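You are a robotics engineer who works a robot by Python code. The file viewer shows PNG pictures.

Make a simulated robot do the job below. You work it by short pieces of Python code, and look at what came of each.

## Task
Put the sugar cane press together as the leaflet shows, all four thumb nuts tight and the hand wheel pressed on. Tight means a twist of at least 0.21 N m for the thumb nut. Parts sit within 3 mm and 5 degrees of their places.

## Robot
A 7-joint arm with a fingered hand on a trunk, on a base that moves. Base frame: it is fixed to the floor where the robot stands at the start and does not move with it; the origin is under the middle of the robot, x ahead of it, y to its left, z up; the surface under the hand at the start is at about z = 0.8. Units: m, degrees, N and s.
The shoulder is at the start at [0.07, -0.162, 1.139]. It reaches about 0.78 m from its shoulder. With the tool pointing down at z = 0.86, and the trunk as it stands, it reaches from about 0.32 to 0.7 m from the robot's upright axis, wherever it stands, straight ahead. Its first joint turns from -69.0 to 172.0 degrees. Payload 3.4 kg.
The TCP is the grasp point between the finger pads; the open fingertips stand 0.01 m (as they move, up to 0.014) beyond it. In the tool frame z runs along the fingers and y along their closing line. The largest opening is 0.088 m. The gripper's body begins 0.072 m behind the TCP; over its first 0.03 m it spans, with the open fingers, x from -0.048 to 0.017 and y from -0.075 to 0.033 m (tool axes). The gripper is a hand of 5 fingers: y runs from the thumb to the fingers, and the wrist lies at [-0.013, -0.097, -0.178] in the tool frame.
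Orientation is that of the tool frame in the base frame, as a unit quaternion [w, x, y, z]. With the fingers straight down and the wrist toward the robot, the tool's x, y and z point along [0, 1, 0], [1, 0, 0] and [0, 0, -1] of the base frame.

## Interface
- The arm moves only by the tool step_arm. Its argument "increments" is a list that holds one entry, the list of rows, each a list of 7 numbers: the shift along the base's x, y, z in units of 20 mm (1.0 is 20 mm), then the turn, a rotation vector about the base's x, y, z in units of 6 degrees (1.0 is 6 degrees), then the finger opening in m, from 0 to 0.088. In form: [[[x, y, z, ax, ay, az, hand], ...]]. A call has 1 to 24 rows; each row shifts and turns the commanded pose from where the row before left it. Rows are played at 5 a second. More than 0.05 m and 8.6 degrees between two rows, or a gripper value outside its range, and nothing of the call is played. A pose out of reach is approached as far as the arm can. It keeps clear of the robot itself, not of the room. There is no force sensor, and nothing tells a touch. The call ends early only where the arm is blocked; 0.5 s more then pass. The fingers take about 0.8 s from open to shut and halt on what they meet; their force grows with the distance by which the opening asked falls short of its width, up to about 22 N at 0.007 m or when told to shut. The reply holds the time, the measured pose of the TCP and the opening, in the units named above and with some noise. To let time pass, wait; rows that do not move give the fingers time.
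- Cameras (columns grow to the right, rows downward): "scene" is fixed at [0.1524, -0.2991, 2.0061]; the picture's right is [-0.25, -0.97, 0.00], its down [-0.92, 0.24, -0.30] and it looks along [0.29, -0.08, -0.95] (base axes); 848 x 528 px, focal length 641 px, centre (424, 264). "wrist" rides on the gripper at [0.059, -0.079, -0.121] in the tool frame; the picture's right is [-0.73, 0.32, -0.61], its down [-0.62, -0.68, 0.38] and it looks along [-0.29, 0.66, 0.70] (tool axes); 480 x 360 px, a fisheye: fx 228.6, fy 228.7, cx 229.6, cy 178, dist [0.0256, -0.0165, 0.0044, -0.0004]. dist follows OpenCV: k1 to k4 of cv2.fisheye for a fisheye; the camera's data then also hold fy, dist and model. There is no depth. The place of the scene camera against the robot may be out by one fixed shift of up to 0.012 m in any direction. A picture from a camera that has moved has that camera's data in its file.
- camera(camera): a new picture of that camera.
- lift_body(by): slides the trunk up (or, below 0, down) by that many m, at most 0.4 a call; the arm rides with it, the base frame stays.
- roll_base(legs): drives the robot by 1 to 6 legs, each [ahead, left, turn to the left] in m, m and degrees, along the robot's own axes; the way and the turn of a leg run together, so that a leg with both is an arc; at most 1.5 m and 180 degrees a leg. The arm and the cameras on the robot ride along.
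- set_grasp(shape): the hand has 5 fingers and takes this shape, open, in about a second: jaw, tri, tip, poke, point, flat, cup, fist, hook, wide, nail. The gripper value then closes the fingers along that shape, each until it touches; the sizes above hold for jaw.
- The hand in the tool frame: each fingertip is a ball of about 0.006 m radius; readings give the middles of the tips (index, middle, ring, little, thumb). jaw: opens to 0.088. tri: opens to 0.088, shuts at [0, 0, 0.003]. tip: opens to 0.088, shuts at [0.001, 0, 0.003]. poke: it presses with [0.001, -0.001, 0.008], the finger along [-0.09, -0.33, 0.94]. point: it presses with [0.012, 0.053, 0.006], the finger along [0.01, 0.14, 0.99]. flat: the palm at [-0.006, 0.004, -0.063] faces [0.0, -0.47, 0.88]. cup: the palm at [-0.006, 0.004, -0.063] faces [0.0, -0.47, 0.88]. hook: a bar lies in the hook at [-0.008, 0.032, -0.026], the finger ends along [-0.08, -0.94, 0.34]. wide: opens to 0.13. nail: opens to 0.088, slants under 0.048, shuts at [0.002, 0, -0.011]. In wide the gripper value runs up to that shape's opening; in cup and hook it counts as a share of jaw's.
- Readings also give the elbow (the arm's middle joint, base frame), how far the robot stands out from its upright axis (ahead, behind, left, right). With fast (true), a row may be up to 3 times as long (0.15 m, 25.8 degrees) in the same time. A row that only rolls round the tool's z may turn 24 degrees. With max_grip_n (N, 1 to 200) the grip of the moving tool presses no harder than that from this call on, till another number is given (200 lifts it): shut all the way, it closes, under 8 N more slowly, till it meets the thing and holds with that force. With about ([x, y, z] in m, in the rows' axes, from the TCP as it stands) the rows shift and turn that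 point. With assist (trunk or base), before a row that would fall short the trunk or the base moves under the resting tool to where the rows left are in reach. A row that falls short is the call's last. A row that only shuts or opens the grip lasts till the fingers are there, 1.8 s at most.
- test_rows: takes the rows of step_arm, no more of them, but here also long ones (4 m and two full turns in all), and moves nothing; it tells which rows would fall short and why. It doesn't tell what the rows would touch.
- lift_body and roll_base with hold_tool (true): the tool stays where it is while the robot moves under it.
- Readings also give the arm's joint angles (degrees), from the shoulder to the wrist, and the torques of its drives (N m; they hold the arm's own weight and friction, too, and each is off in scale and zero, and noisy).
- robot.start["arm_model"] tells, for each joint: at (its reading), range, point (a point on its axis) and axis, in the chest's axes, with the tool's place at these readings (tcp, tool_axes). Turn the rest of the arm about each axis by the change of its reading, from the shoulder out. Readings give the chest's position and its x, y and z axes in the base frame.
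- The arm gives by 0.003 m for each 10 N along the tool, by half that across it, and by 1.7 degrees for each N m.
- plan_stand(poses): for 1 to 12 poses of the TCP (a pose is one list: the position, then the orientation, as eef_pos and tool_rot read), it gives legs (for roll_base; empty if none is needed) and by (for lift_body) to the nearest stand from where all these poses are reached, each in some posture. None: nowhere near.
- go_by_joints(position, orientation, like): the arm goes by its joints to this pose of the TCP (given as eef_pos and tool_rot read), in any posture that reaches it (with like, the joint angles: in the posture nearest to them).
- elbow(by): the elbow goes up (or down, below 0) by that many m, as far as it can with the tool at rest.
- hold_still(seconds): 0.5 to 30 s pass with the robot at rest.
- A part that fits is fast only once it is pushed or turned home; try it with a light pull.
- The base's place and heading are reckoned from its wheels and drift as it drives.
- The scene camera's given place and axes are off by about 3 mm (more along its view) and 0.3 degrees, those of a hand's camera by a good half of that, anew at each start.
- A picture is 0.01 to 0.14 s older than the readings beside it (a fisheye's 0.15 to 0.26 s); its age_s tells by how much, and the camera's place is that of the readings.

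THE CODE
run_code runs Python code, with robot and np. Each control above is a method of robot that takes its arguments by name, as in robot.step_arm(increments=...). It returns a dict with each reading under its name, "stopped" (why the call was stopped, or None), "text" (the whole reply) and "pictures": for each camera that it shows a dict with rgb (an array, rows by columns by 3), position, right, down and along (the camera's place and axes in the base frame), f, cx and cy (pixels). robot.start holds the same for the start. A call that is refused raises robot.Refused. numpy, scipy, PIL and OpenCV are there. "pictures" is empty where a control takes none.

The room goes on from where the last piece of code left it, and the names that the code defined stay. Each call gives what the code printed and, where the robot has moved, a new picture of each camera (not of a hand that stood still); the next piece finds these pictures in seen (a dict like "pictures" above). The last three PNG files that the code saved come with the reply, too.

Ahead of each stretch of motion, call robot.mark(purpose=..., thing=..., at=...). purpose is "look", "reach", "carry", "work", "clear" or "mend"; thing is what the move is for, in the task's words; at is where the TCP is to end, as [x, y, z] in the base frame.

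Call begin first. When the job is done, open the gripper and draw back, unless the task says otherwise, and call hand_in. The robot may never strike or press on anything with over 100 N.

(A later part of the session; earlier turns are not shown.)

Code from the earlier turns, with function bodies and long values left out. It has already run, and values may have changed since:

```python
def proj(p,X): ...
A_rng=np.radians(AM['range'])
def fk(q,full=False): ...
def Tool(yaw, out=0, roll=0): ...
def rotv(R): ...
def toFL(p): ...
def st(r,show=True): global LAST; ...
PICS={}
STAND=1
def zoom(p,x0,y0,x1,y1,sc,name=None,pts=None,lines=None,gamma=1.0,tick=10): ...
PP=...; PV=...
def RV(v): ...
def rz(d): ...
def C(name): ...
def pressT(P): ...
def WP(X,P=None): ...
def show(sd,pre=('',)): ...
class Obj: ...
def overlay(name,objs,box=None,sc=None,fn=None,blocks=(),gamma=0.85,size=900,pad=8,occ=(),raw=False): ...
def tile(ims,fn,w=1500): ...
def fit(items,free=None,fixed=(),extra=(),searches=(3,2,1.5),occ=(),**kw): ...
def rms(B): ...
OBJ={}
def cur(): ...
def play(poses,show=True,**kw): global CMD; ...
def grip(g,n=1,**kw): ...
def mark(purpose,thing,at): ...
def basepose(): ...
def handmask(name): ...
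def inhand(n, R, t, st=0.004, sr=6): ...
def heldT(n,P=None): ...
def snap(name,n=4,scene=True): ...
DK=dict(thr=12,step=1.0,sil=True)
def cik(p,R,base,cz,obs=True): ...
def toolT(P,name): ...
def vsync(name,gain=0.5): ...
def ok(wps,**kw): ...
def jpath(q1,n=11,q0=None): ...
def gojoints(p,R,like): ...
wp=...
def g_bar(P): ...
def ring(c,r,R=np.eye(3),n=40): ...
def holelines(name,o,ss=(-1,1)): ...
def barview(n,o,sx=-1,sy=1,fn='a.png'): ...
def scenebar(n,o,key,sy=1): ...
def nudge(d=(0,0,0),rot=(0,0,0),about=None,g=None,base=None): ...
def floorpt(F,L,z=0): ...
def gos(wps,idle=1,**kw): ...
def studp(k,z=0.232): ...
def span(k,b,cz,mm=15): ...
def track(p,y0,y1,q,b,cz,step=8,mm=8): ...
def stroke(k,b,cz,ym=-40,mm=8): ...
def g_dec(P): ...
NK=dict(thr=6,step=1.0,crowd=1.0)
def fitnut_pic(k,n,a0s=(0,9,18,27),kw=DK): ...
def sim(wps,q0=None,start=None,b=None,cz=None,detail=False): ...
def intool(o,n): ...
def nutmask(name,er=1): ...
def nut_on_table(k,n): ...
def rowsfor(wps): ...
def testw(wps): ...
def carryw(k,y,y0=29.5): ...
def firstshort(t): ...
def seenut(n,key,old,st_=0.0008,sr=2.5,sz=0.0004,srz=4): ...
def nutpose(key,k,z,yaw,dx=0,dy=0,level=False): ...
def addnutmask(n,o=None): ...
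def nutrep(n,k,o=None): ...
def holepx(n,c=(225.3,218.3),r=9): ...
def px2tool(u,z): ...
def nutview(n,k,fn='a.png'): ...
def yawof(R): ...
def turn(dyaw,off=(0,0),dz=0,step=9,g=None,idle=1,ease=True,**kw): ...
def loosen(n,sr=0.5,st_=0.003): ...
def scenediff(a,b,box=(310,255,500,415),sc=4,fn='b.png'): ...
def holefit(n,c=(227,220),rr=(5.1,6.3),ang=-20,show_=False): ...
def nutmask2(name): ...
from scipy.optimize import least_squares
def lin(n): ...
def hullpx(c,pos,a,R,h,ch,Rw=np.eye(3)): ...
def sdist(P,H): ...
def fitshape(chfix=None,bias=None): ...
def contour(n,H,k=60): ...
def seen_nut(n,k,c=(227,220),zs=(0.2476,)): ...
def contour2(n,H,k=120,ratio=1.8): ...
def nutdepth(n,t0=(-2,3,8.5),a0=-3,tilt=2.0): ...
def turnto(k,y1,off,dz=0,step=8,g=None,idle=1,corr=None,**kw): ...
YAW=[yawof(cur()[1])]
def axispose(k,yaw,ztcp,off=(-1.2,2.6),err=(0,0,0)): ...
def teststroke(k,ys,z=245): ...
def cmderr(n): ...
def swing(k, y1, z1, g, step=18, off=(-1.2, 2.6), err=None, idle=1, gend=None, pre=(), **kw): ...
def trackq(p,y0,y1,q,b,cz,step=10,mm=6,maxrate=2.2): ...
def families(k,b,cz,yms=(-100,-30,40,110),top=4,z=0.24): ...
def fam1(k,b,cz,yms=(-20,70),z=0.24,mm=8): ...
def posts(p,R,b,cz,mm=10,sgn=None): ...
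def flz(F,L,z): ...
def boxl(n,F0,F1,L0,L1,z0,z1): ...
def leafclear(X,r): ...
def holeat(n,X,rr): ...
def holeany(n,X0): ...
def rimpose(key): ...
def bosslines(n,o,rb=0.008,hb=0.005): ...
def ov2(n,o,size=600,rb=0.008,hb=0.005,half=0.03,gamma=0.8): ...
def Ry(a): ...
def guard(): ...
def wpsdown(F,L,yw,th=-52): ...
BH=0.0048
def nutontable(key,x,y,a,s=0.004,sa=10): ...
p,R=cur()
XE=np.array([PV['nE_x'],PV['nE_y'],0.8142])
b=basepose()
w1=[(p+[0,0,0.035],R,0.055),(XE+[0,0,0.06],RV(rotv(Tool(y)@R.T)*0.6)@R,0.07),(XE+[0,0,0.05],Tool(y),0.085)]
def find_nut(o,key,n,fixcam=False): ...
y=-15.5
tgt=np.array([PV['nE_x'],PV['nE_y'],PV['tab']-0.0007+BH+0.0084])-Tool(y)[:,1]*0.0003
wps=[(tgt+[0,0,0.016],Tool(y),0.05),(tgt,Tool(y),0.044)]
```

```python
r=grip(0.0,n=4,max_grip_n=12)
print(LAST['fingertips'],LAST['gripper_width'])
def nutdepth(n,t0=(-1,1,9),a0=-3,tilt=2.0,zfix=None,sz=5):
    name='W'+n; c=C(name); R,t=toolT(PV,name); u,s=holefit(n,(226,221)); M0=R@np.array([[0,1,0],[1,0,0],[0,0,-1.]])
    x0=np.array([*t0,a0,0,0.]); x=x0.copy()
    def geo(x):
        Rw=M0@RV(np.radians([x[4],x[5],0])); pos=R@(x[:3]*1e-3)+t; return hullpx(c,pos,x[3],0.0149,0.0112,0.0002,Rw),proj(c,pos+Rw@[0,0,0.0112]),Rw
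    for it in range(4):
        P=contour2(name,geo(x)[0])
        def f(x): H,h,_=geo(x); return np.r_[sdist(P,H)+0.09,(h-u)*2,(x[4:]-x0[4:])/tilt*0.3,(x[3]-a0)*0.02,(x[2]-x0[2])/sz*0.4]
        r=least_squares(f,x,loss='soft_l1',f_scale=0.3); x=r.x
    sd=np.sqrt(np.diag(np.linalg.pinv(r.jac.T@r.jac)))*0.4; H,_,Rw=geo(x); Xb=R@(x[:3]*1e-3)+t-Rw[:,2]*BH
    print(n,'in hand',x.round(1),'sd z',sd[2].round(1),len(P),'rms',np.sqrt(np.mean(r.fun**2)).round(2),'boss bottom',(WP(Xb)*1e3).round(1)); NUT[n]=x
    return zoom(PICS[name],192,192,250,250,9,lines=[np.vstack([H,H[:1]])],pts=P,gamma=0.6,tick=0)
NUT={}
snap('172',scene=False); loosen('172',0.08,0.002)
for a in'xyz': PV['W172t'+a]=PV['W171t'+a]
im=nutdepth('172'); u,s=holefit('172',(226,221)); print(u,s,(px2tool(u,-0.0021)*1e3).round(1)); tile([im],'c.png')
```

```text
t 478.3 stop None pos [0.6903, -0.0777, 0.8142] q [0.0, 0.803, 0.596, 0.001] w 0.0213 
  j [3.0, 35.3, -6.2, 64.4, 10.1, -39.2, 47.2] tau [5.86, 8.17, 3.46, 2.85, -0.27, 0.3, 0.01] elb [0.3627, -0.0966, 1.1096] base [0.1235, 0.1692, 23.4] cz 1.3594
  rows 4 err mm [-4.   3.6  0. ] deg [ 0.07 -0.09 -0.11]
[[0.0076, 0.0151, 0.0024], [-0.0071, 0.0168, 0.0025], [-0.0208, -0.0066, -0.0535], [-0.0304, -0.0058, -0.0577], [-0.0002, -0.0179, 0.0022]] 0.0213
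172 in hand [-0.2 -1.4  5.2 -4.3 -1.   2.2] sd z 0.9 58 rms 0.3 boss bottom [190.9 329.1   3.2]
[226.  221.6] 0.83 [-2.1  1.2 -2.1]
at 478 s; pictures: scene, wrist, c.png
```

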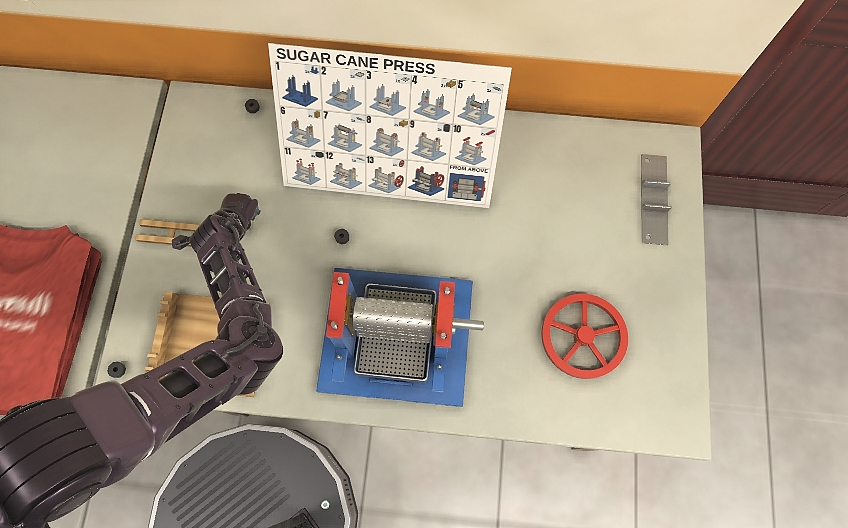

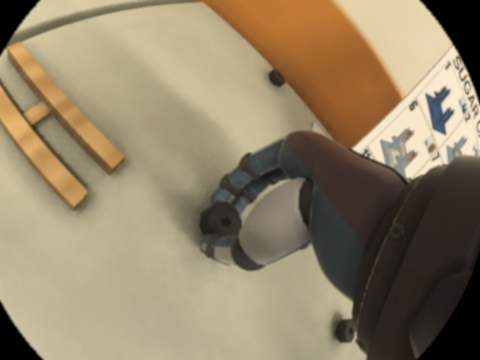

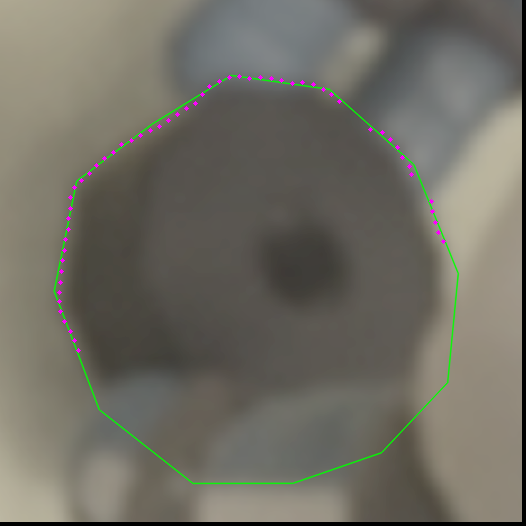

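```python
ims=[nutdepth('171'),nutdepth('172',t0=(-1,1,9.1),sz=0.05)]
for n in('171','172'):
    nutmask('W'+n); key='tq'+n; o=Obj(g_dec,inhand(key,np.array([[0,1,0],[1,0,0],[0,0,-1.]])@rz(-3),np.array([-0.001,0.001,0.009]),0.004,1.0)); PP[key+'_rz']=(0,6)
    sd,B=fit([(o,'W'+n,DK)],free=[key+'_t',key+'_r'],searches=(3,2,1.5)); print(n,(heldT(key)[1]*1e3).round(1),round(sd[key+'_tz']*1e3,1),end=' '); rms(B)
    ims.append(zoom(PICS['W'+n],192,192,250,250,9,gamma=0.5))
tile(ims,'c.png',1100)
```

```text
171 in hand [-0.5 -1.1  6.5 -2.1 -1.4  0.6] sd z 0.7 62 rms 0.19 boss bottom [191.4 328.9   1.9]
172 in hand [-1.8  1.6  9.1 -4.9 -3.4 -1. ] sd z 0.1 59 rms 0.46 boss bottom [194.3 327.5  -0.7]
171 [-0.7 -0.1  7.7] 1.3 W171:31/0.15
172 [-1.6  1.   8.8] 3.1 W172:6/0.10
at 478 s; pictures: c.png
```

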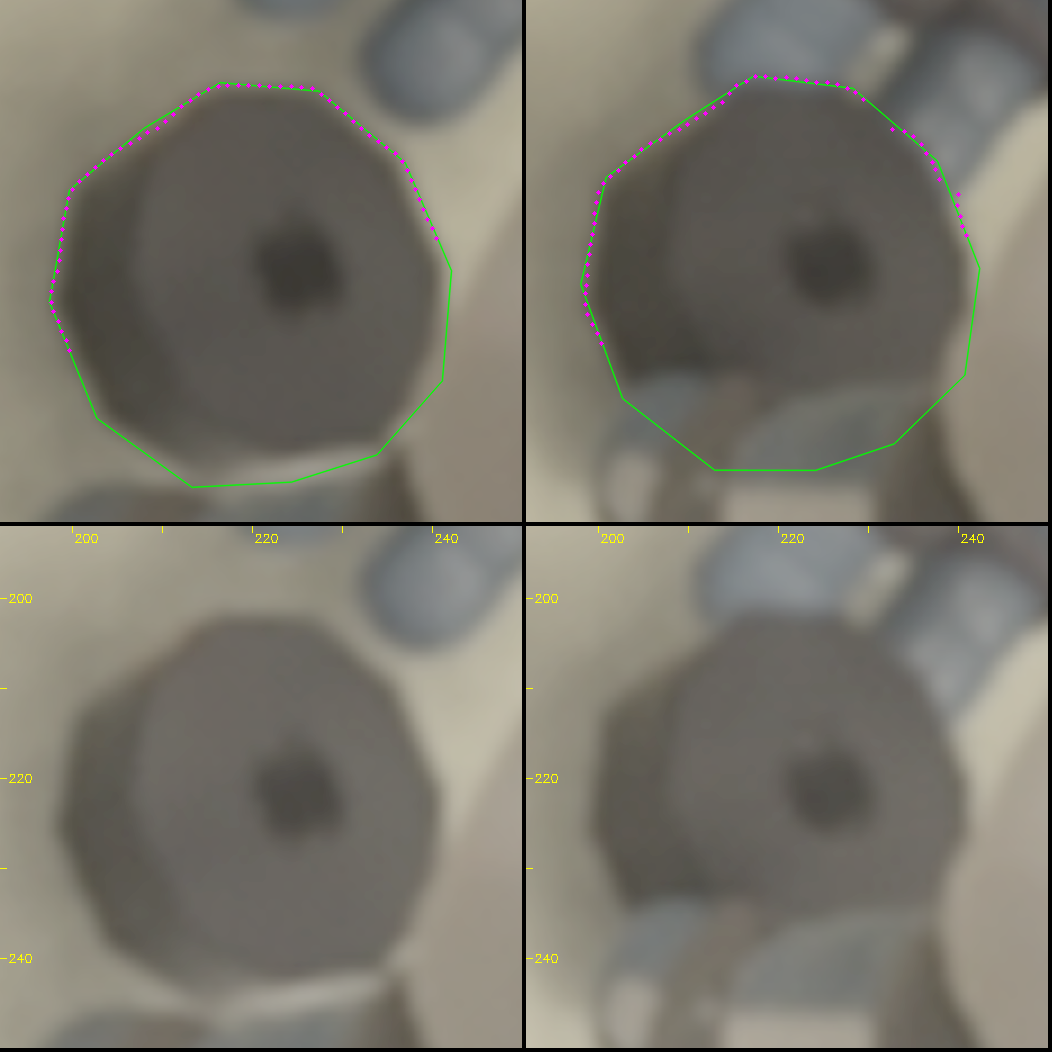

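```python
OFF=(-1.2,0.5); ZK=7.7
p,R=cur(); w1=[(p+[0,0,0.012],R,0.0),(p+[-0.005,0,0.08],R,0.0),(flz(0.62,0.14,0.24),Tool(0),0.0)]
q1,i1=sim(w1); print(q1.round(),i1,ok(w1))
Hj,RHj=axispose('LF',247,300,OFF)
o=posts(Hj,RHj,b,1.36,sgn=1,mm=5)
for x in o: print(x)
qt=min(o,key=lambda r:abs(r[0][0]+30))[0]; jpath(qt,q0=q1)
q2,i2=sim([axispose('LF',247,250,OFF)],qt); print(q2.round(),i2); tr=trackq(studp('LF',0.248),247,-60,q2,b,1.36,mm=4); print(tr[-1])
```

```text
[-37.  61.  28. 116.  41. -60.  41.] {'m': 21, 'c': 66, 'e': 0, 'l': 159} (True, 'every row is in reach')
([-17, 134, -62, 138, -119, 43, 7], 6, 148, [0.41, -0.13, 1.54])
([-8, 130, -65, 138, -117, 50, 2], 6, 148, [0.38, -0.16, 1.54])
([2, 128, -68, 138, -116, 57, -2], 6, 148, [0.36, -0.18, 1.53])
([13, 125, -73, 138, -116, 64, -6], 6, 148, [0.33, -0.2, 1.52])
([24, 124, -79, 138, -116, 71, -10], 6, 148, [0.31, -0.22, 1.5])
   [0.62  0.14  1.042] clear 140 tcp 169
   [0.646 0.178 1.063] clear 157 tcp 212
   [0.649 0.224 1.085] clear 177 tcp 233
   [0.626 0.266 1.097] clear 196 tcp 245
   [0.584 0.292 1.093] clear 212 tcp 241
   [0.531 0.29  1.076] clear 199 tcp 224
   [0.483 0.255 1.052] clear 177 tcp 201
   [0.448 0.191 1.035] clear 160 tcp 183
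   [0.432 0.107 1.034] clear 155 tcp 116
   [0.433 0.016 1.056] clear 136 tcp 32
   [ 0.448 -0.066  1.104] clear 151 tcp 16
[ -21.  122.  -58.  133. -124.   50.   12.] {'m': 7, 'c': 101, 'e': 0, 'l': 388}
(np.float64(7.0), array([  45.7486,  130.8468, -123.9901,  122.1231,   91.0152,   19.4151,   -5.9982]))
at 478 s; pictures: scene, wrist
```

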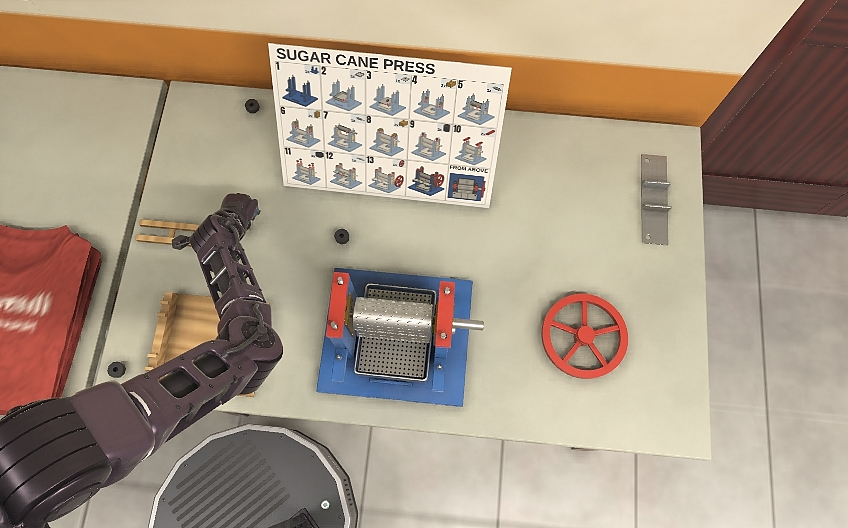

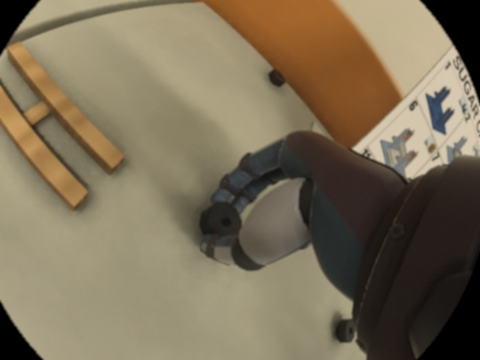

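```python
mark('carry','thumb nut',studp('LF',0.249))
w1=[(p+[0,0,0.012],R,0.0),(p+[-0.005,0,0.08],R,0.0),(flz(0.62,0.14,0.24),Tool(0),0.0)]
gos(w1,v=0.035,v0=0.005,idle=0)
Hj,RHj=axispose('LF',240,296,OFF)
o=posts(Hj,RHj,b,1.36,sgn=1,mm=4); print(o[:3]); qt=[-25,136,-58,135,-112,38,10]; jpath(qt,n=21)
```

```text
t 480.6 stop None pos [0.6305, -0.0963, 1.0424] q [0.004, 0.715, 0.699, -0.001] w 0.02 
  j [-36.9, 60.1, 28.7, 117.7, 39.5, -61.5, 41.6] tau [2.69, 8.86, 5.47, 1.69, -0.29, 0.26, 0.01] elb [0.3024, -0.228, 1.2277] base [0.1235, 0.1692, 23.4] cz 1.359
  rows 9 err mm [-2.5 -0.7  0.7] deg [-0.41 -0.24 -0.07]
[([-19, 133, -60, 135, -110, 42, 6], 8, 144, [0.42, -0.13, 1.54]), ([-10, 130, -63, 135, -109, 49, 2], 8, 144, [0.39, -0.16, 1.53]), ([0, 127, -66, 135, -109, 57, -1], 8, 144, [0.37, -0.18, 1.52])]
   [0.614 0.141 1.045] clear 138 tcp 168
   [0.63  0.156 1.054] clear 146 tcp 190
   [0.64  0.175 1.063] clear 155 tcp 212
   [0.645 0.195 1.073] clear 165 tcp 221
   [0.645 0.217 1.081] clear 175 tcp 230
   [0.638 0.238 1.087] clear 185 tcp 235
   [0.625 0.257 1.089] clear 194 tcp 238
   [0.608 0.272 1.088] clear 202 tcp 237
   [0.587 0.282 1.084] clear 209 tcp 232
   [0.563 0.285 1.076] clear 206 tcp 224
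   [0.538 0.281 1.066] clear 194 tcp 214
   [0.514 0.269 1.054] clear 181 tcp 203
   [0.491 0.249 1.043] clear 169 tcp 191
   [0.471 0.222 1.033] clear 158 tcp 181
   [0.456 0.188 1.026] clear 150 tcp 174
   [0.444 0.149 1.023] clear 145 tcp 154
   [0.438 0.106 1.026] clear 144 tcp 114
   [0.436 0.061 1.035] clear 137 tcp 71
   [0.439 0.015 1.05 ] clear 131 tcp 30
   [ 0.445 -0.028  1.073] clear 135 tcp 0
   [ 0.454 -0.068  1.101] clear 148 tcp 14
at 481 s; pictures: scene, wrist
```

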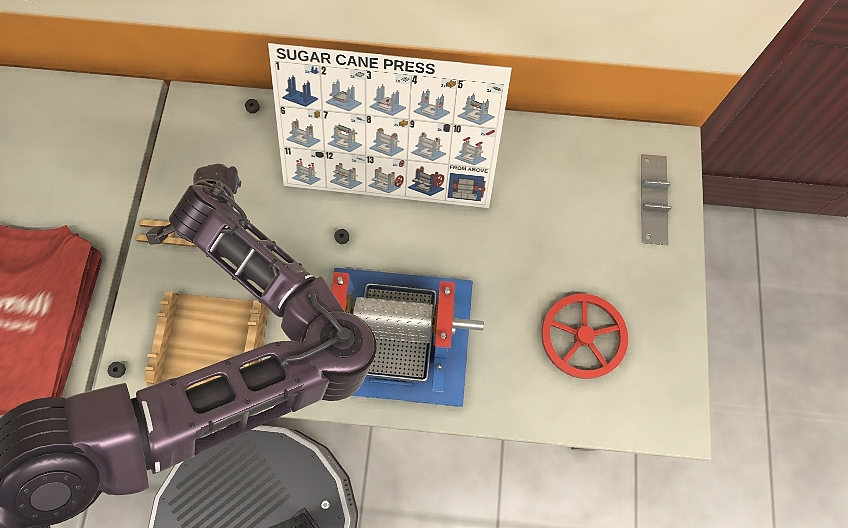

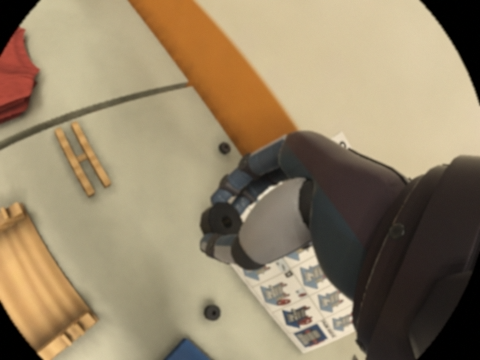

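```python
import inspect
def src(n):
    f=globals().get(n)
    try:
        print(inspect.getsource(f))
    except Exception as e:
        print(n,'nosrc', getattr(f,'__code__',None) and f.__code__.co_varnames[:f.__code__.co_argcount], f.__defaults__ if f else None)
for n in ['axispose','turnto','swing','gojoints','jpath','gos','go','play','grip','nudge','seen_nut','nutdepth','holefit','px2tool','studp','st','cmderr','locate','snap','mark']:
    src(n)
print(CMD, OFF, ZK, BH, STAND)
```

```text
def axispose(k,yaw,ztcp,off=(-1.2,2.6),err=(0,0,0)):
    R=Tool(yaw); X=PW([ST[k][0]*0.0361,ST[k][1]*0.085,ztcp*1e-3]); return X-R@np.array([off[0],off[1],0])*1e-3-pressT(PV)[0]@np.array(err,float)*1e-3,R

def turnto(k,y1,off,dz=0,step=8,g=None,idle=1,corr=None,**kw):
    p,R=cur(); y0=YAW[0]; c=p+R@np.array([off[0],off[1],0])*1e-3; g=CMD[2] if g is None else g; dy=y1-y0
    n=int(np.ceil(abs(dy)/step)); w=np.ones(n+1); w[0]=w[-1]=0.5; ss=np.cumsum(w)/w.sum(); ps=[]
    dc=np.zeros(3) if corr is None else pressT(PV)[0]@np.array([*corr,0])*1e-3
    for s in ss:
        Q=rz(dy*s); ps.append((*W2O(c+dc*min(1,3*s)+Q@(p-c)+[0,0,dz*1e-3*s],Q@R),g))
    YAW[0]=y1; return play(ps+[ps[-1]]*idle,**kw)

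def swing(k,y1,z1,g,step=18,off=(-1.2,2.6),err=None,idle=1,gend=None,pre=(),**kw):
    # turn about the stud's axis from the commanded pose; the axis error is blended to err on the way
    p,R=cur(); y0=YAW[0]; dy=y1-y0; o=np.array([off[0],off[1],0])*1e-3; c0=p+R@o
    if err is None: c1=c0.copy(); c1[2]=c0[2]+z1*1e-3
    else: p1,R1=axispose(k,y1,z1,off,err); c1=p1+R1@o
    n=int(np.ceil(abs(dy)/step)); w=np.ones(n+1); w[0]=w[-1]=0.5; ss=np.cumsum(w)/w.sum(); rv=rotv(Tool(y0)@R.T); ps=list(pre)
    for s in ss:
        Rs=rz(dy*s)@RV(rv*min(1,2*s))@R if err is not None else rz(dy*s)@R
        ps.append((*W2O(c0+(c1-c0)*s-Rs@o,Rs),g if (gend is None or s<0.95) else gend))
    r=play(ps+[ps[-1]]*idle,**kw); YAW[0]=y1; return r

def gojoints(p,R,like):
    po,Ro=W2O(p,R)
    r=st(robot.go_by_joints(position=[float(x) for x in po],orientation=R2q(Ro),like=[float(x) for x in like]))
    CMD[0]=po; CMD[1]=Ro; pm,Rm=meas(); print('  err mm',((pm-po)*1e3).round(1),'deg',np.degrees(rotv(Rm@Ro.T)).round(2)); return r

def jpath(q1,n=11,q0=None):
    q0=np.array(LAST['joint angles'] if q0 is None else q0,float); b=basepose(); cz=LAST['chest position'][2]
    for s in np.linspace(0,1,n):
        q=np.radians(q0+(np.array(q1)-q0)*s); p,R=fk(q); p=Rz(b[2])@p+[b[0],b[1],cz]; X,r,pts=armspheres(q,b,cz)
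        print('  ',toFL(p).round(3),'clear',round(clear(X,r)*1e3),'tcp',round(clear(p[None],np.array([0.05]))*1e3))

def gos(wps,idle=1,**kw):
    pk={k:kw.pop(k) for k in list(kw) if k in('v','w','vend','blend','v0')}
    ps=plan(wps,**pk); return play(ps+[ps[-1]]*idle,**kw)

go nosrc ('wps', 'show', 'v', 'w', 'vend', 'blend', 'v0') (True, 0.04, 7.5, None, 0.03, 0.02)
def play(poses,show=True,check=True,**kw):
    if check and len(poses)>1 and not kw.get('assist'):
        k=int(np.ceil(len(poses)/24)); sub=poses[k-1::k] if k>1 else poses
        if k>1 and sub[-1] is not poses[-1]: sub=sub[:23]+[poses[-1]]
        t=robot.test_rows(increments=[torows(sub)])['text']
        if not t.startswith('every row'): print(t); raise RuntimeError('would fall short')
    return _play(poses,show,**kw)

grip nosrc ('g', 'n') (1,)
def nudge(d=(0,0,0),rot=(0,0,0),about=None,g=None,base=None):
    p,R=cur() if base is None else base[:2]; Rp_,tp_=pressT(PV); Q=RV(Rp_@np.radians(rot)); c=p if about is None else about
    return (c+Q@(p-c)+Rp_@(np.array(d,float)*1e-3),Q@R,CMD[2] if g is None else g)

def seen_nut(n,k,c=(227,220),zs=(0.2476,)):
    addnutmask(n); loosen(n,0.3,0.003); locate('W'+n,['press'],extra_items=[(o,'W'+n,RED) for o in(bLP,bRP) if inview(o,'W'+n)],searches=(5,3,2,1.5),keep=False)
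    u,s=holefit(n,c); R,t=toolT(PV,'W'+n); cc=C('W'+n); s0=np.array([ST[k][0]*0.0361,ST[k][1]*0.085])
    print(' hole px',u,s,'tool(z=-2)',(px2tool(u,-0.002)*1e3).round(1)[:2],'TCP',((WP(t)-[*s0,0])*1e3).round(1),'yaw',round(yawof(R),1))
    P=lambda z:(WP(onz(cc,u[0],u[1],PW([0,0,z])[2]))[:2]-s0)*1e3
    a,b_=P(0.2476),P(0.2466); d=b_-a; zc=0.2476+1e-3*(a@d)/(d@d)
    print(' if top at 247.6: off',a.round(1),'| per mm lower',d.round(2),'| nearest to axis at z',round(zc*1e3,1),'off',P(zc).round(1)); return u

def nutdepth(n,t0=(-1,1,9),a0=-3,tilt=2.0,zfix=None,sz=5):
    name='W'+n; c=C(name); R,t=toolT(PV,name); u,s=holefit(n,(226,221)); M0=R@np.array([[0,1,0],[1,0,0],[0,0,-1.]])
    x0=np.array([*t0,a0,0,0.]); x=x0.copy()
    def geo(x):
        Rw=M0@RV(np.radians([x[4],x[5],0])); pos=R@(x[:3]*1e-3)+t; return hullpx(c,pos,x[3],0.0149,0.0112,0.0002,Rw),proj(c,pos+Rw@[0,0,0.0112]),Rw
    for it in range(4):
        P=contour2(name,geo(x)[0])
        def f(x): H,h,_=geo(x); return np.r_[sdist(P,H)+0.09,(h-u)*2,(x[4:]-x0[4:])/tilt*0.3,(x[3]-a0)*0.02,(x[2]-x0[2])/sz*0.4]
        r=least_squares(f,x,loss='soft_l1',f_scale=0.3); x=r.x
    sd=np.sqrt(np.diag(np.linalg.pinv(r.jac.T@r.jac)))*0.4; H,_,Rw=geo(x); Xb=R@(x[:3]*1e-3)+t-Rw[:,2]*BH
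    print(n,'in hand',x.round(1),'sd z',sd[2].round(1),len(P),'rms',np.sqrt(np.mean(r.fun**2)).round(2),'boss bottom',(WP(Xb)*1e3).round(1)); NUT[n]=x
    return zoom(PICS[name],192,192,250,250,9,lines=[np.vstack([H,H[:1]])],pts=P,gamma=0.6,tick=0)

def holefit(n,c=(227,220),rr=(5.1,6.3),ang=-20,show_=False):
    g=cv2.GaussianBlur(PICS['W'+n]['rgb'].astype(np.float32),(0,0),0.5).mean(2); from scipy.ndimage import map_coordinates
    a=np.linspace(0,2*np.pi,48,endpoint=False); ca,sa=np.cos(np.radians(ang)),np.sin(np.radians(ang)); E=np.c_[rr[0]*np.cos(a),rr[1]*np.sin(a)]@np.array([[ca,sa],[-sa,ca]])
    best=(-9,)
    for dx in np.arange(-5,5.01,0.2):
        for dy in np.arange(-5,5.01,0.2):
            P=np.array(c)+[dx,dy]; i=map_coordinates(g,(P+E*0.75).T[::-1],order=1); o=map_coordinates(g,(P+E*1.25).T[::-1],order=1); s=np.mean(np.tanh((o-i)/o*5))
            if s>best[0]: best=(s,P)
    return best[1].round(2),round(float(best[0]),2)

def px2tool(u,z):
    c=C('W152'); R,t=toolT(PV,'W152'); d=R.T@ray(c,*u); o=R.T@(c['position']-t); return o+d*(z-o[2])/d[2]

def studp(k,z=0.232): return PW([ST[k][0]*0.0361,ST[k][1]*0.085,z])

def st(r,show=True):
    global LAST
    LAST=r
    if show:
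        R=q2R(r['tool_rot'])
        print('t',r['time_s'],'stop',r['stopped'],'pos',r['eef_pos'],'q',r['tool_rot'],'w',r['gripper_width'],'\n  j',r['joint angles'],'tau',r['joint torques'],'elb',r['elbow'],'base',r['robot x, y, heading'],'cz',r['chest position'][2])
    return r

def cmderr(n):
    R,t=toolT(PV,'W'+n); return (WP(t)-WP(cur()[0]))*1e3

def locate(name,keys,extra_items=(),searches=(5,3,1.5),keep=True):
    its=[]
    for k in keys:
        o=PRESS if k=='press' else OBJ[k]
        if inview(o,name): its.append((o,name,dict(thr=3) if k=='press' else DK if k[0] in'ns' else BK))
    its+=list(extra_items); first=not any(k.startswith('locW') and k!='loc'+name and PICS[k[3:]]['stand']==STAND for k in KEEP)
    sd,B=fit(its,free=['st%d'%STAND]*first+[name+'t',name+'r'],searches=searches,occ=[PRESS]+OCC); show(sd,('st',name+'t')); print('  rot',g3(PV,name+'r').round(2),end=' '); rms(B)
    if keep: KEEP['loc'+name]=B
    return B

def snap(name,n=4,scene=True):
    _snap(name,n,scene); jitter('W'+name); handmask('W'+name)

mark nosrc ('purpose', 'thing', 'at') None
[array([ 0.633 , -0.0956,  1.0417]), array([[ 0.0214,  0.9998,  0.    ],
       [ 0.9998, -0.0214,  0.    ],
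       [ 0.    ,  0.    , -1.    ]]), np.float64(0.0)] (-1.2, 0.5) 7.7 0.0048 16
at 481 s; pictures: none, as the robot has not moved
```

```python
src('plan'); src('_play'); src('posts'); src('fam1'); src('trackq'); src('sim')
Hj,RHj=axispose('LF',240,300,OFF)
print(toFL(Hj), toFL(studp('LF',0.2363)))
jpath([-25,136,-58,135,-112,38,10],n=13)
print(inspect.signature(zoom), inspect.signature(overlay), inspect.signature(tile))
```

```text
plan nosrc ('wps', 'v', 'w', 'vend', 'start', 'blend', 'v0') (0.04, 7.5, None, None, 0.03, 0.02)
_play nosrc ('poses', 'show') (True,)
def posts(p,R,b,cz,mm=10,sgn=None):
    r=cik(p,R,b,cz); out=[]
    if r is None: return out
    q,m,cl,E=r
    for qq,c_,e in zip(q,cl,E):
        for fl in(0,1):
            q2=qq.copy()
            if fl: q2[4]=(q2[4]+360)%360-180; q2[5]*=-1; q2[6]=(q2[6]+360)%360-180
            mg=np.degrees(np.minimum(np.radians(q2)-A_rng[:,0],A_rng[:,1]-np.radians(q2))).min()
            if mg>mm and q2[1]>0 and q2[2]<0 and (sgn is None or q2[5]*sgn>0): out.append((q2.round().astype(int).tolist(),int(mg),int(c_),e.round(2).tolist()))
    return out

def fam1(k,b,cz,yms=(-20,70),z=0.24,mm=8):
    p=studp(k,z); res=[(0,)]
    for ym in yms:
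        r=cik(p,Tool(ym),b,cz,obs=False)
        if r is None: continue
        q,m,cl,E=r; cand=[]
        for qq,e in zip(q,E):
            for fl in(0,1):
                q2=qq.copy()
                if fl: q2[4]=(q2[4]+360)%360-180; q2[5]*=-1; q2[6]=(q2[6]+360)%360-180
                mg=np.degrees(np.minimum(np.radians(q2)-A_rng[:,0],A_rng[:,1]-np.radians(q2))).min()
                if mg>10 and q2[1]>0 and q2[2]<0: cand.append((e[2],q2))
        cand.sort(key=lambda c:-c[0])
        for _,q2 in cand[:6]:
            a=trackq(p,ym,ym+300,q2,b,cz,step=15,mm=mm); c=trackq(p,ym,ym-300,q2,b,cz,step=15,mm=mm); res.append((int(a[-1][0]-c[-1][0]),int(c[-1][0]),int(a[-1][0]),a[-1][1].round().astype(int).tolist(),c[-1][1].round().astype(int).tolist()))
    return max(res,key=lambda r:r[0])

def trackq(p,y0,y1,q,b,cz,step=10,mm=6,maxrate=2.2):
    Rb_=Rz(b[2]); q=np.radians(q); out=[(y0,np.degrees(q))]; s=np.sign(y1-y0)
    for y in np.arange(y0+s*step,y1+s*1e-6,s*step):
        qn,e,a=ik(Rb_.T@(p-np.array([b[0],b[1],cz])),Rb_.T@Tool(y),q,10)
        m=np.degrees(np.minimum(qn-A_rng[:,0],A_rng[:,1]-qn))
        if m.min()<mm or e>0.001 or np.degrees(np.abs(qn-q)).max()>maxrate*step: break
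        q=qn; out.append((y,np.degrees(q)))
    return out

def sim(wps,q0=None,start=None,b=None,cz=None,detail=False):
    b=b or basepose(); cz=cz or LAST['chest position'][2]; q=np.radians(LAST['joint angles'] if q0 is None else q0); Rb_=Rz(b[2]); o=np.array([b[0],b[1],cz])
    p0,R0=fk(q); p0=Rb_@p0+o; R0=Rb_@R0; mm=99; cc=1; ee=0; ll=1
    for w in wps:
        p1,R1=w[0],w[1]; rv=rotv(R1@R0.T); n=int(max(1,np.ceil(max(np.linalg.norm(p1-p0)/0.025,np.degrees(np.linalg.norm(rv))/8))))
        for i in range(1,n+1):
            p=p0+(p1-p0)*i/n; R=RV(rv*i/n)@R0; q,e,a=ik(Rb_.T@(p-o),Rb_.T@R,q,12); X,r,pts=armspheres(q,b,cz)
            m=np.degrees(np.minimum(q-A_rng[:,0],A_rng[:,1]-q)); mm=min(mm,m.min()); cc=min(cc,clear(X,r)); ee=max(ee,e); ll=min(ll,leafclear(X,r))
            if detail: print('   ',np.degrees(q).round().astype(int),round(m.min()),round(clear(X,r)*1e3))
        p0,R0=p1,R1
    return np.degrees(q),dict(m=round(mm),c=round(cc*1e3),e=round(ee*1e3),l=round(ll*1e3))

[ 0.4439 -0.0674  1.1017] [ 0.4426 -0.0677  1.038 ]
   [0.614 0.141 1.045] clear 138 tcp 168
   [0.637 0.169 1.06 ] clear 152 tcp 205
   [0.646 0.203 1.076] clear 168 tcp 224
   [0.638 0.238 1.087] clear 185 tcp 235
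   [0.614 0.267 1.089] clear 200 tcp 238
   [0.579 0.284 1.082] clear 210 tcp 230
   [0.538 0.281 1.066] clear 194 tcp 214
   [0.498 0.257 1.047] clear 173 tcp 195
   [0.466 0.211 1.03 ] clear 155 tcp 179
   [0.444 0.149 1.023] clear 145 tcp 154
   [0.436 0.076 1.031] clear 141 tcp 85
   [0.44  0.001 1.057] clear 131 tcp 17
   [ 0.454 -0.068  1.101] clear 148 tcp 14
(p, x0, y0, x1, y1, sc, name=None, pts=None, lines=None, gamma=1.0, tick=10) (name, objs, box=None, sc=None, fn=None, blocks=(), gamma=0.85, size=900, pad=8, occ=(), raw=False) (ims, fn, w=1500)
at 481 s; pictures: none, as the robot has not moved
```

View /tmp

```text
4.0K	/tmp
```

```python
Hj,RHj=axispose('LF',240,305,OFF); Hj=Hj+pressT(PV)[0]@np.array([0,0.02,0])
Hh,RHh=axispose('LF',240,257,OFF)
mark('carry','thumb nut',Hh)
gojoints(Hj,RHj,[-25,136,-58,135,-112,38,10])
YAW[0]=240
print(sim([(Hh,RHh)]))
```

```text
Traceback (most recent call last):
  File "code324", line 4, in <module>
    gojoints(Hj,RHj,[-25,136,-58,135,-112,38,10])
    ~~~~~~~~^^^^^^^^^^^^^^^^^^^^^^^^^^^^^^^^^^^^^
  File "code127", line 3, in gojoints
    r=st(robot.go_by_joints(position=[float(x) for x in po],orientation=R2q(Ro),like=[float(x) for x in like]))
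         ~~~~~~~~~~~~~~~~~~^^^^^^^^^^^^^^^^^^^^^^^^^^^^^^^^^^^^^^^^^^^^^^^^^^^^^^^^^^^^^^^^^^^^^^^^^^^^^^^^^^^
Refused: it found no way there; nothing moved
at 481 s; pictures: scene, wrist
```

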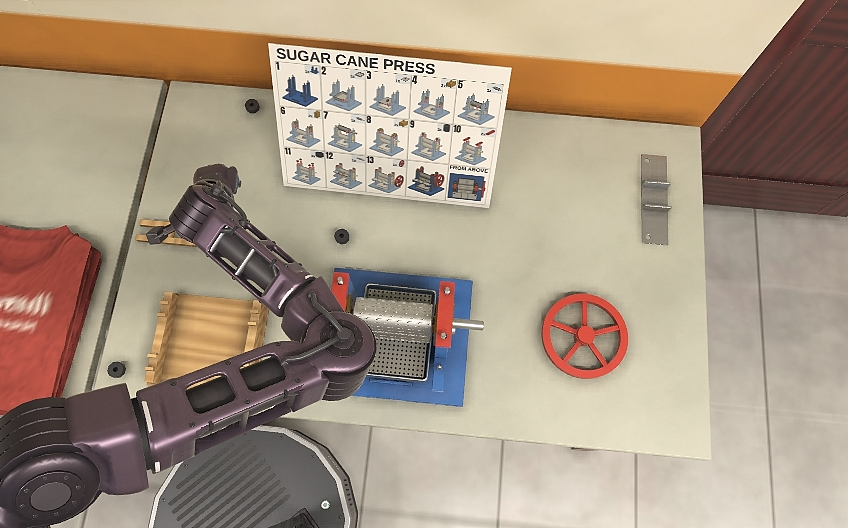

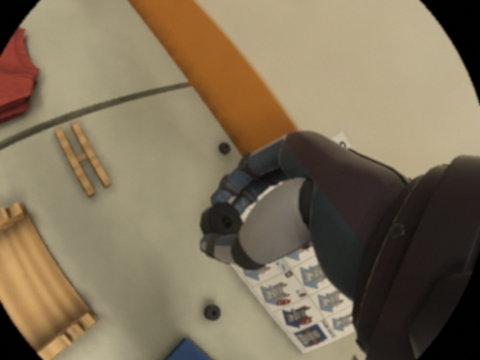

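```python
print(np.degrees(A_rng).round())
b0=basepose(); cz0=LAST['chest position'][2]
for yaw in (120,160,200,240):
    H_,R_=axispose('LF',yaw,300,OFF); H_=H_+pressT(PV)[0]@np.array([0,0.04,0])
    ps_=posts(H_,R_,b0,cz0,sgn=1); print(yaw,len(ps_)); 
    for p_ in ps_[::max(1,len(ps_)//6)]: print('   ',p_)
```

```text
[[ -66.  170.]
 [ -23.  147.]
 [-147.  147.]
 [   2.  144.]
 [-164.  164.]
 [ -81.   81.]
 [-172.  172.]]
120 7
    ([-22, 129, -71, 106, 11, 57, -5], 18, 145, [0.42, -0.15, 1.51])
    ([-13, 127, -73, 106, 2, 56, 3], 20, 145, [0.4, -0.17, 1.52])
    ([-3, 125, -75, 106, -6, 57, 11], 21, 145, [0.37, -0.18, 1.51])
    ([7, 124, -78, 106, -15, 58, 19], 23, 145, [0.35, -0.2, 1.51])
    ([17, 123, -81, 106, -23, 60, 27], 20, 145, [0.32, -0.21, 1.5])
    ([28, 122, -85, 106, -30, 63, 34], 17, 145, [0.3, -0.22, 1.48])
    ([39, 122, -89, 106, -37, 67, 40], 14, 145, [0.28, -0.23, 1.47])
160 5
    ([-24, 131, -58, 111, -20, 52, -8], 15, 150, [0.43, -0.13, 1.52])
    ([-16, 128, -59, 111, -28, 55, 0], 18, 150, [0.41, -0.15, 1.52])
    ([-7, 125, -61, 111, -36, 59, 7], 21, 150, [0.39, -0.17, 1.51])
    ([3, 122, -64, 111, -43, 63, 14], 17, 150, [0.36, -0.19, 1.5])
    ([13, 120, -68, 111, -49, 68, 19], 12, 150, [0.34, -0.21, 1.49])
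200 4
    ([-23, 134, -51, 124, -58, 46, -3], 13, 160, [0.43, -0.12, 1.53])
    ([-16, 130, -52, 124, -64, 53, 2], 17, 160, [0.41, -0.15, 1.53])
    ([-7, 126, -54, 124, -68, 59, 6], 20, 160, [0.39, -0.17, 1.52])
    ([2, 122, -57, 124, -73, 67, 9], 14, 160, [0.37, -0.19, 1.5])
240 0
at 481 s; pictures: none, as the robot has not moved
```

```python
for q1 in ([-16,128,-59,111,-28,55,0],[-22,129,-71,106,11,57,-5]):
    print(q1); jpath(q1,n=9)
H1,R1=axispose('LF',160,300,OFF); H1=H1+pressT(PV)[0]@np.array([0,0.04,0])
H2,R2=axispose('LF',205,280,OFF); 
print(sim([(H2,R2),(Hh,RHh)],q0=[-16,128,-59,111,-28,55,0],detail=True))
```

```text
[-16, 128, -59, 111, -28, 55, 0]
   [0.614 0.141 1.045] clear 138 tcp 168
   [0.634 0.187 1.051] clear 155 tcp 200
   [0.633 0.226 1.054] clear 176 tcp 202
   [0.614 0.248 1.049] clear 190 tcp 197
   [0.584 0.246 1.038] clear 187 tcp 187
   [0.548 0.213 1.028] clear 145 tcp 176
   [0.512 0.151 1.027] clear 111 tcp 157
   [0.479 0.066 1.049] clear 116 tcp 82
   [ 0.445 -0.026  1.101] clear 151 tcp 24
[-22, 129, -71, 106, 11, 57, -5]
   [0.614 0.141 1.045] clear 138 tcp 168
   [0.615 0.185 1.032] clear 151 tcp 180
   [0.601 0.211 1.015] clear 166 tcp 163
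   [0.578 0.215 0.998] clear 169 tcp 146
   [0.551 0.195 0.986] clear 158 tcp 134
   [0.524 0.152 0.985] clear 108 tcp 134
   [0.498 0.093 1.003] clear 79 tcp 94
   [0.473 0.029 1.042] clear 103 tcp 43
   [ 0.445 -0.031  1.104] clear 148 tcp 24
    [-18 128 -58 112 -33  54  -2] 19 148
    [-19 129 -57 113 -38  52  -5] 18 145
    [-21 129 -56 115 -43  49  -6] 18 142
    [-23 130 -56 117 -49  46  -8] 17 139
    [-26 131 -55 119 -55  42  -9] 16 134
    [-29 132 -55 121 -61  38  -9] 15 129
    [-33 133 -54 123 -69  34  -6] 14 125
    [-38 135 -53 126 -78  28  -1] 12 120
    [-43 137 -52 128 -91  23   8] 10 116
    [ -46  137  -51  130 -108   23   20] 10 112
    [ -44  134  -51  132 -121   29   26] 12 108
(array([ -43.5258,  134.4484,  -50.8009,  131.967 , -121.3063,   29.2232,   25.7132]), {'m': 10, 'c': 108, 'e': 0, 'l': 373})
at 481 s; pictures: none, as the robot has not moved
```

```python
mark('carry','thumb nut',Hh)
gojoints(H1,R1,[-16,128,-59,111,-28,55,0])
wp=[(H2,R2,0.0),(Hh,RHh,0.0)]
print(testw(wp))
```

```text
Traceback (most recent call last):
  File "code327", line 2, in <module>
    gojoints(H1,R1,[-16,128,-59,111,-28,55,0])
    ~~~~~~~~^^^^^^^^^^^^^^^^^^^^^^^^^^^^^^^^^^
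  File "code127", line 3, in gojoints
    r=st(robot.go_by_joints(position=[float(x) for x in po],orientation=R2q(Ro),like=[float(x) for x in like]))
         ~~~~~~~~~~~~~~~~~~^^^^^^^^^^^^^^^^^^^^^^^^^^^^^^^^^^^^^^^^^^^^^^^^^^^^^^^^^^^^^^^^^^^^^^^^^^^^^^^^^^^
Refused: it found no way there; nothing moved
at 481 s; pictures: scene, wrist
```

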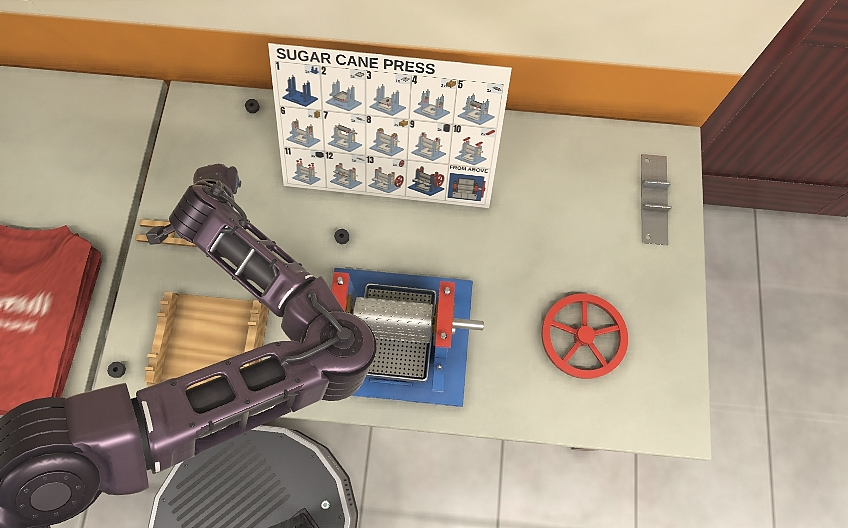

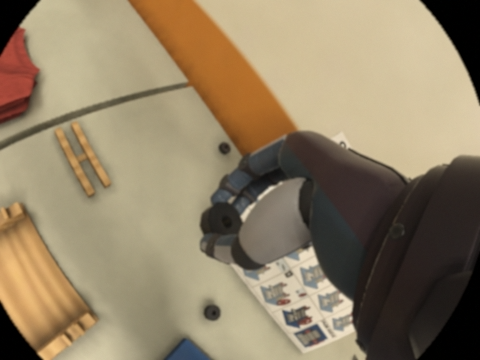

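```python
for F_,L_,z_,yaw in [(0.47,0.06,1.10,140),(0.50,0.10,1.08,120),(0.52,0.12,1.07,100)]:
    p_=flz(F_,L_,z_); ps_=posts(p_,Tool(yaw),b0,cz0,sgn=1); print(F_,L_,z_,yaw,len(ps_))
    for x in ps_[::max(1,len(ps_)//4)]: print('   ',x)
print(LAST['text'][-900:])
```

```text
0.47 0.06 1.1 140 0
0.5 0.1 1.08 120 0
0.52 0.12 1.07 100 0
time_s: 480.6
eef_pos: [0.6305, -0.0963, 1.0424]
tool_rot: [0.004, 0.715, 0.699, -0.001]
gripper_width: 0.02
shape: tri
fingertips: [[0.0075, 0.014, 0.0023], [-0.0082, 0.017, 0.0033], [-0.0203, -0.0039, -0.0551], [-0.0308, -0.0041, -0.0594], [-0.0002, -0.0179, 0.0022]]
joint angles: [-36.9, 60.1, 28.7, 117.7, 39.5, -61.5, 41.6]
joint torques: [2.69, 8.86, 5.47, 1.69, -0.29, 0.26, 0.01]
elbow: [0.3024, -0.228, 1.2277]
joints allow a turn about the tool's z of: [30.0, -80.0]
trunk travel left (down, up): [-0.846, 0.094]
robot x, y, heading: [0.1235, 0.1692, 23.4]
stands out: [0.403, 0.261, 0.261, 0.507]
chest position: [0.1254, 0.1662, 1.359]
chest axes: [[0.9182, 0.396, 0.0003], [-0.396, 0.9182, 0.0024], [0.0007, -0.0023, 1.0]]
at 481 s; pictures: none, as the robot has not moved
```

```python
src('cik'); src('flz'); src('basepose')
print(b0, toFL(H1), toFL(flz(0.47,0.06,1.10)))
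for F_,L_,z_,yaw in [(0.47,0.06,1.10,140),(0.50,0.10,1.08,120)]:
    r=cik(flz(F_,L_,z_),Tool(yaw),b0,cz0)
    if r is None: print('none'); continue
    for q,m,c_ in zip(r[0],r[1],r[2]): print(q.round(),round(m),round(c_))
```

```text
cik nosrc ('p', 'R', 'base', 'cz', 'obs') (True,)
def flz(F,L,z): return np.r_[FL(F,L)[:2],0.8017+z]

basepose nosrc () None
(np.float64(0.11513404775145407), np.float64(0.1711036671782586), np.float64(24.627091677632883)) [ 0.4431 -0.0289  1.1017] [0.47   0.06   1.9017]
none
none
at 481 s; pictures: none, as the robot has not moved
```

```python
for F_,L_,z_,yaw in [(0.47,0.06,0.30,140),(0.50,0.10,0.29,120),(0.50,0.08,0.29,100)]:
    p_=flz(F_,L_,z_); ps_=posts(p_,Tool(yaw),b0,cz0,sgn=1); print(F_,L_,z_,yaw,len(ps_))
    for x in ps_[::max(1,len(ps_)//4)]: print('   ',x)
def jtilt(q1,n=11,q0=None):
    q0=np.array(LAST['joint angles'] if q0 is None else q0,float); o=[]
    for s in np.linspace(0,1,n):
        p,R=fk(np.radians(q0+(np.array(q1)-q0)*s)); o.append(round(np.degrees(np.arccos(-R[2,2]))))
    print('tilt',o)
jtilt([-16,128,-59,111,-28,55,0]); jtilt([-22,129,-71,106,11,57,-5])
```

```text
0.47 0.06 0.3 140 6
    ([-29, 133, -46, 110, -4, 54, 8], 14, 173, [0.45, -0.12, 1.52])
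    ([-22, 129, -45, 110, -12, 55, 17], 18, 173, [0.43, -0.14, 1.51])
    ([-15, 124, -46, 110, -21, 57, 25], 22, 173, [0.41, -0.16, 1.51])
    ([-7, 120, -48, 110, -29, 60, 32], 21, 173, [0.39, -0.18, 1.49])
    ([3, 116, -51, 110, -36, 63, 39], 17, 173, [0.38, -0.2, 1.48])
    ([14, 113, -56, 110, -42, 68, 45], 13, 173, [0.36, -0.22, 1.46])
0.5 0.1 0.29 120 9
    ([-40, 136, -42, 105, 22, 55, 8], 10, 171, [0.48, -0.09, 1.51])
    ([-28, 128, -40, 105, 3, 52, 24], 19, 171, [0.44, -0.14, 1.5])
    ([-14, 119, -41, 105, -16, 53, 42], 27, 171, [0.41, -0.18, 1.48])
    ([6, 110, -49, 105, -32, 59, 57], 22, 171, [0.38, -0.21, 1.45])
    ([41, 104, -71, 105, -46, 68, 68], 13, 171, [0.35, -0.23, 1.4])
0.5 0.08 0.29 100 9
    ([-22, 127, -52, 108, 18, 48, 24], 20, 166, [0.42, -0.15, 1.51])
    ([-4, 120, -56, 108, -3, 46, 42], 27, 166, [0.38, -0.19, 1.49])
    ([19, 114, -66, 108, -24, 49, 61], 31, 166, [0.35, -0.22, 1.46])
    ([49, 111, -83, 108, -41, 57, 75], 24, 166, [0.31, -0.24, 1.42])
    ([82, 112, -104, 108, -54, 67, 86], 14, 166, [0.29, -0.25, 1.36])
tilt [1, 11, 21, 28, 34, 36, 35, 30, 23, 12, 0]
tilt [1, 7, 12, 16, 18, 18, 17, 14, 10, 6, 1]
at 481 s; pictures: none, as the robot has not moved
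```

```python
p1=flz(0.49,0.07,0.30); R1=Tool(115)
ps_=posts(p1,R1,b0,cz0,sgn=1)
for x in ps_: print(x)
q1=min(ps_,key=lambda x:abs(x[0][0]+15))[0]; jpath(q1,n=7); jtilt(q1)
mark('carry','thumb nut',Hh)
gojoints(p1,R1,q1)
Hm,Rm_=axispose('LF',175,292,OFF); Hm=Hm+pressT(PV)[0]@np.array([0,0.03,0])
wp=[(Hm,Rm_,0.0),(*axispose('LF',215,275,OFF),0.0),(Hh,RHh,0.0)]
print(testw(wp)); print(sim(wp))
```

```text
([-21, 128, -50, 107, 6, 53, 22], 19, 172, [0.42, -0.15, 1.51])
([-13, 124, -51, 107, -4, 52, 30], 22, 172, [0.4, -0.17, 1.51])
([-5, 121, -53, 107, -13, 53, 39], 26, 172, [0.39, -0.19, 1.49])
([5, 117, -57, 107, -22, 55, 47], 25, 172, [0.37, -0.2, 1.48])
([17, 114, -62, 107, -30, 58, 54], 22, 172, [0.35, -0.22, 1.46])
([31, 112, -70, 107, -37, 62, 61], 18, 172, [0.33, -0.23, 1.44])
([47, 110, -79, 107, -44, 67, 67], 14, 172, [0.32, -0.24, 1.42])
   [0.614 0.141 1.045] clear 138 tcp 168
   [0.635 0.204 1.056] clear 161 tcp 204
   [0.627 0.248 1.061] clear 188 tcp 209
   [0.6   0.26  1.058] clear 204 tcp 206
   [0.565 0.231 1.054] clear 185 tcp 202
   [0.53  0.164 1.064] clear 152 tcp 178
   [0.494 0.072 1.102] clear 173 tcp 101
tilt [1, 8, 15, 20, 23, 25, 24, 21, 16, 9, 1]
Traceback (most recent call last):
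  File "code331", line 6, in <module>
    gojoints(p1,R1,q1)
    ~~~~~~~~^^^^^^^^^^
  File "code127", line 3, in gojoints
    r=st(robot.go_by_joints(position=[float(x) for x in po],orientation=R2q(Ro),like=[float(x) for x in like]))
         ~~~~~~~~~~~~~~~~~~^^^^^^^^^^^^^^^^^^^^^^^^^^^^^^^^^^^^^^^^^^^^^^^^^^^^^^^^^^^^^^^^^^^^^^^^^^^^^^^^^^^
Refused: it found no way there; nothing moved
at 481 s; pictures: scene, wrist
```

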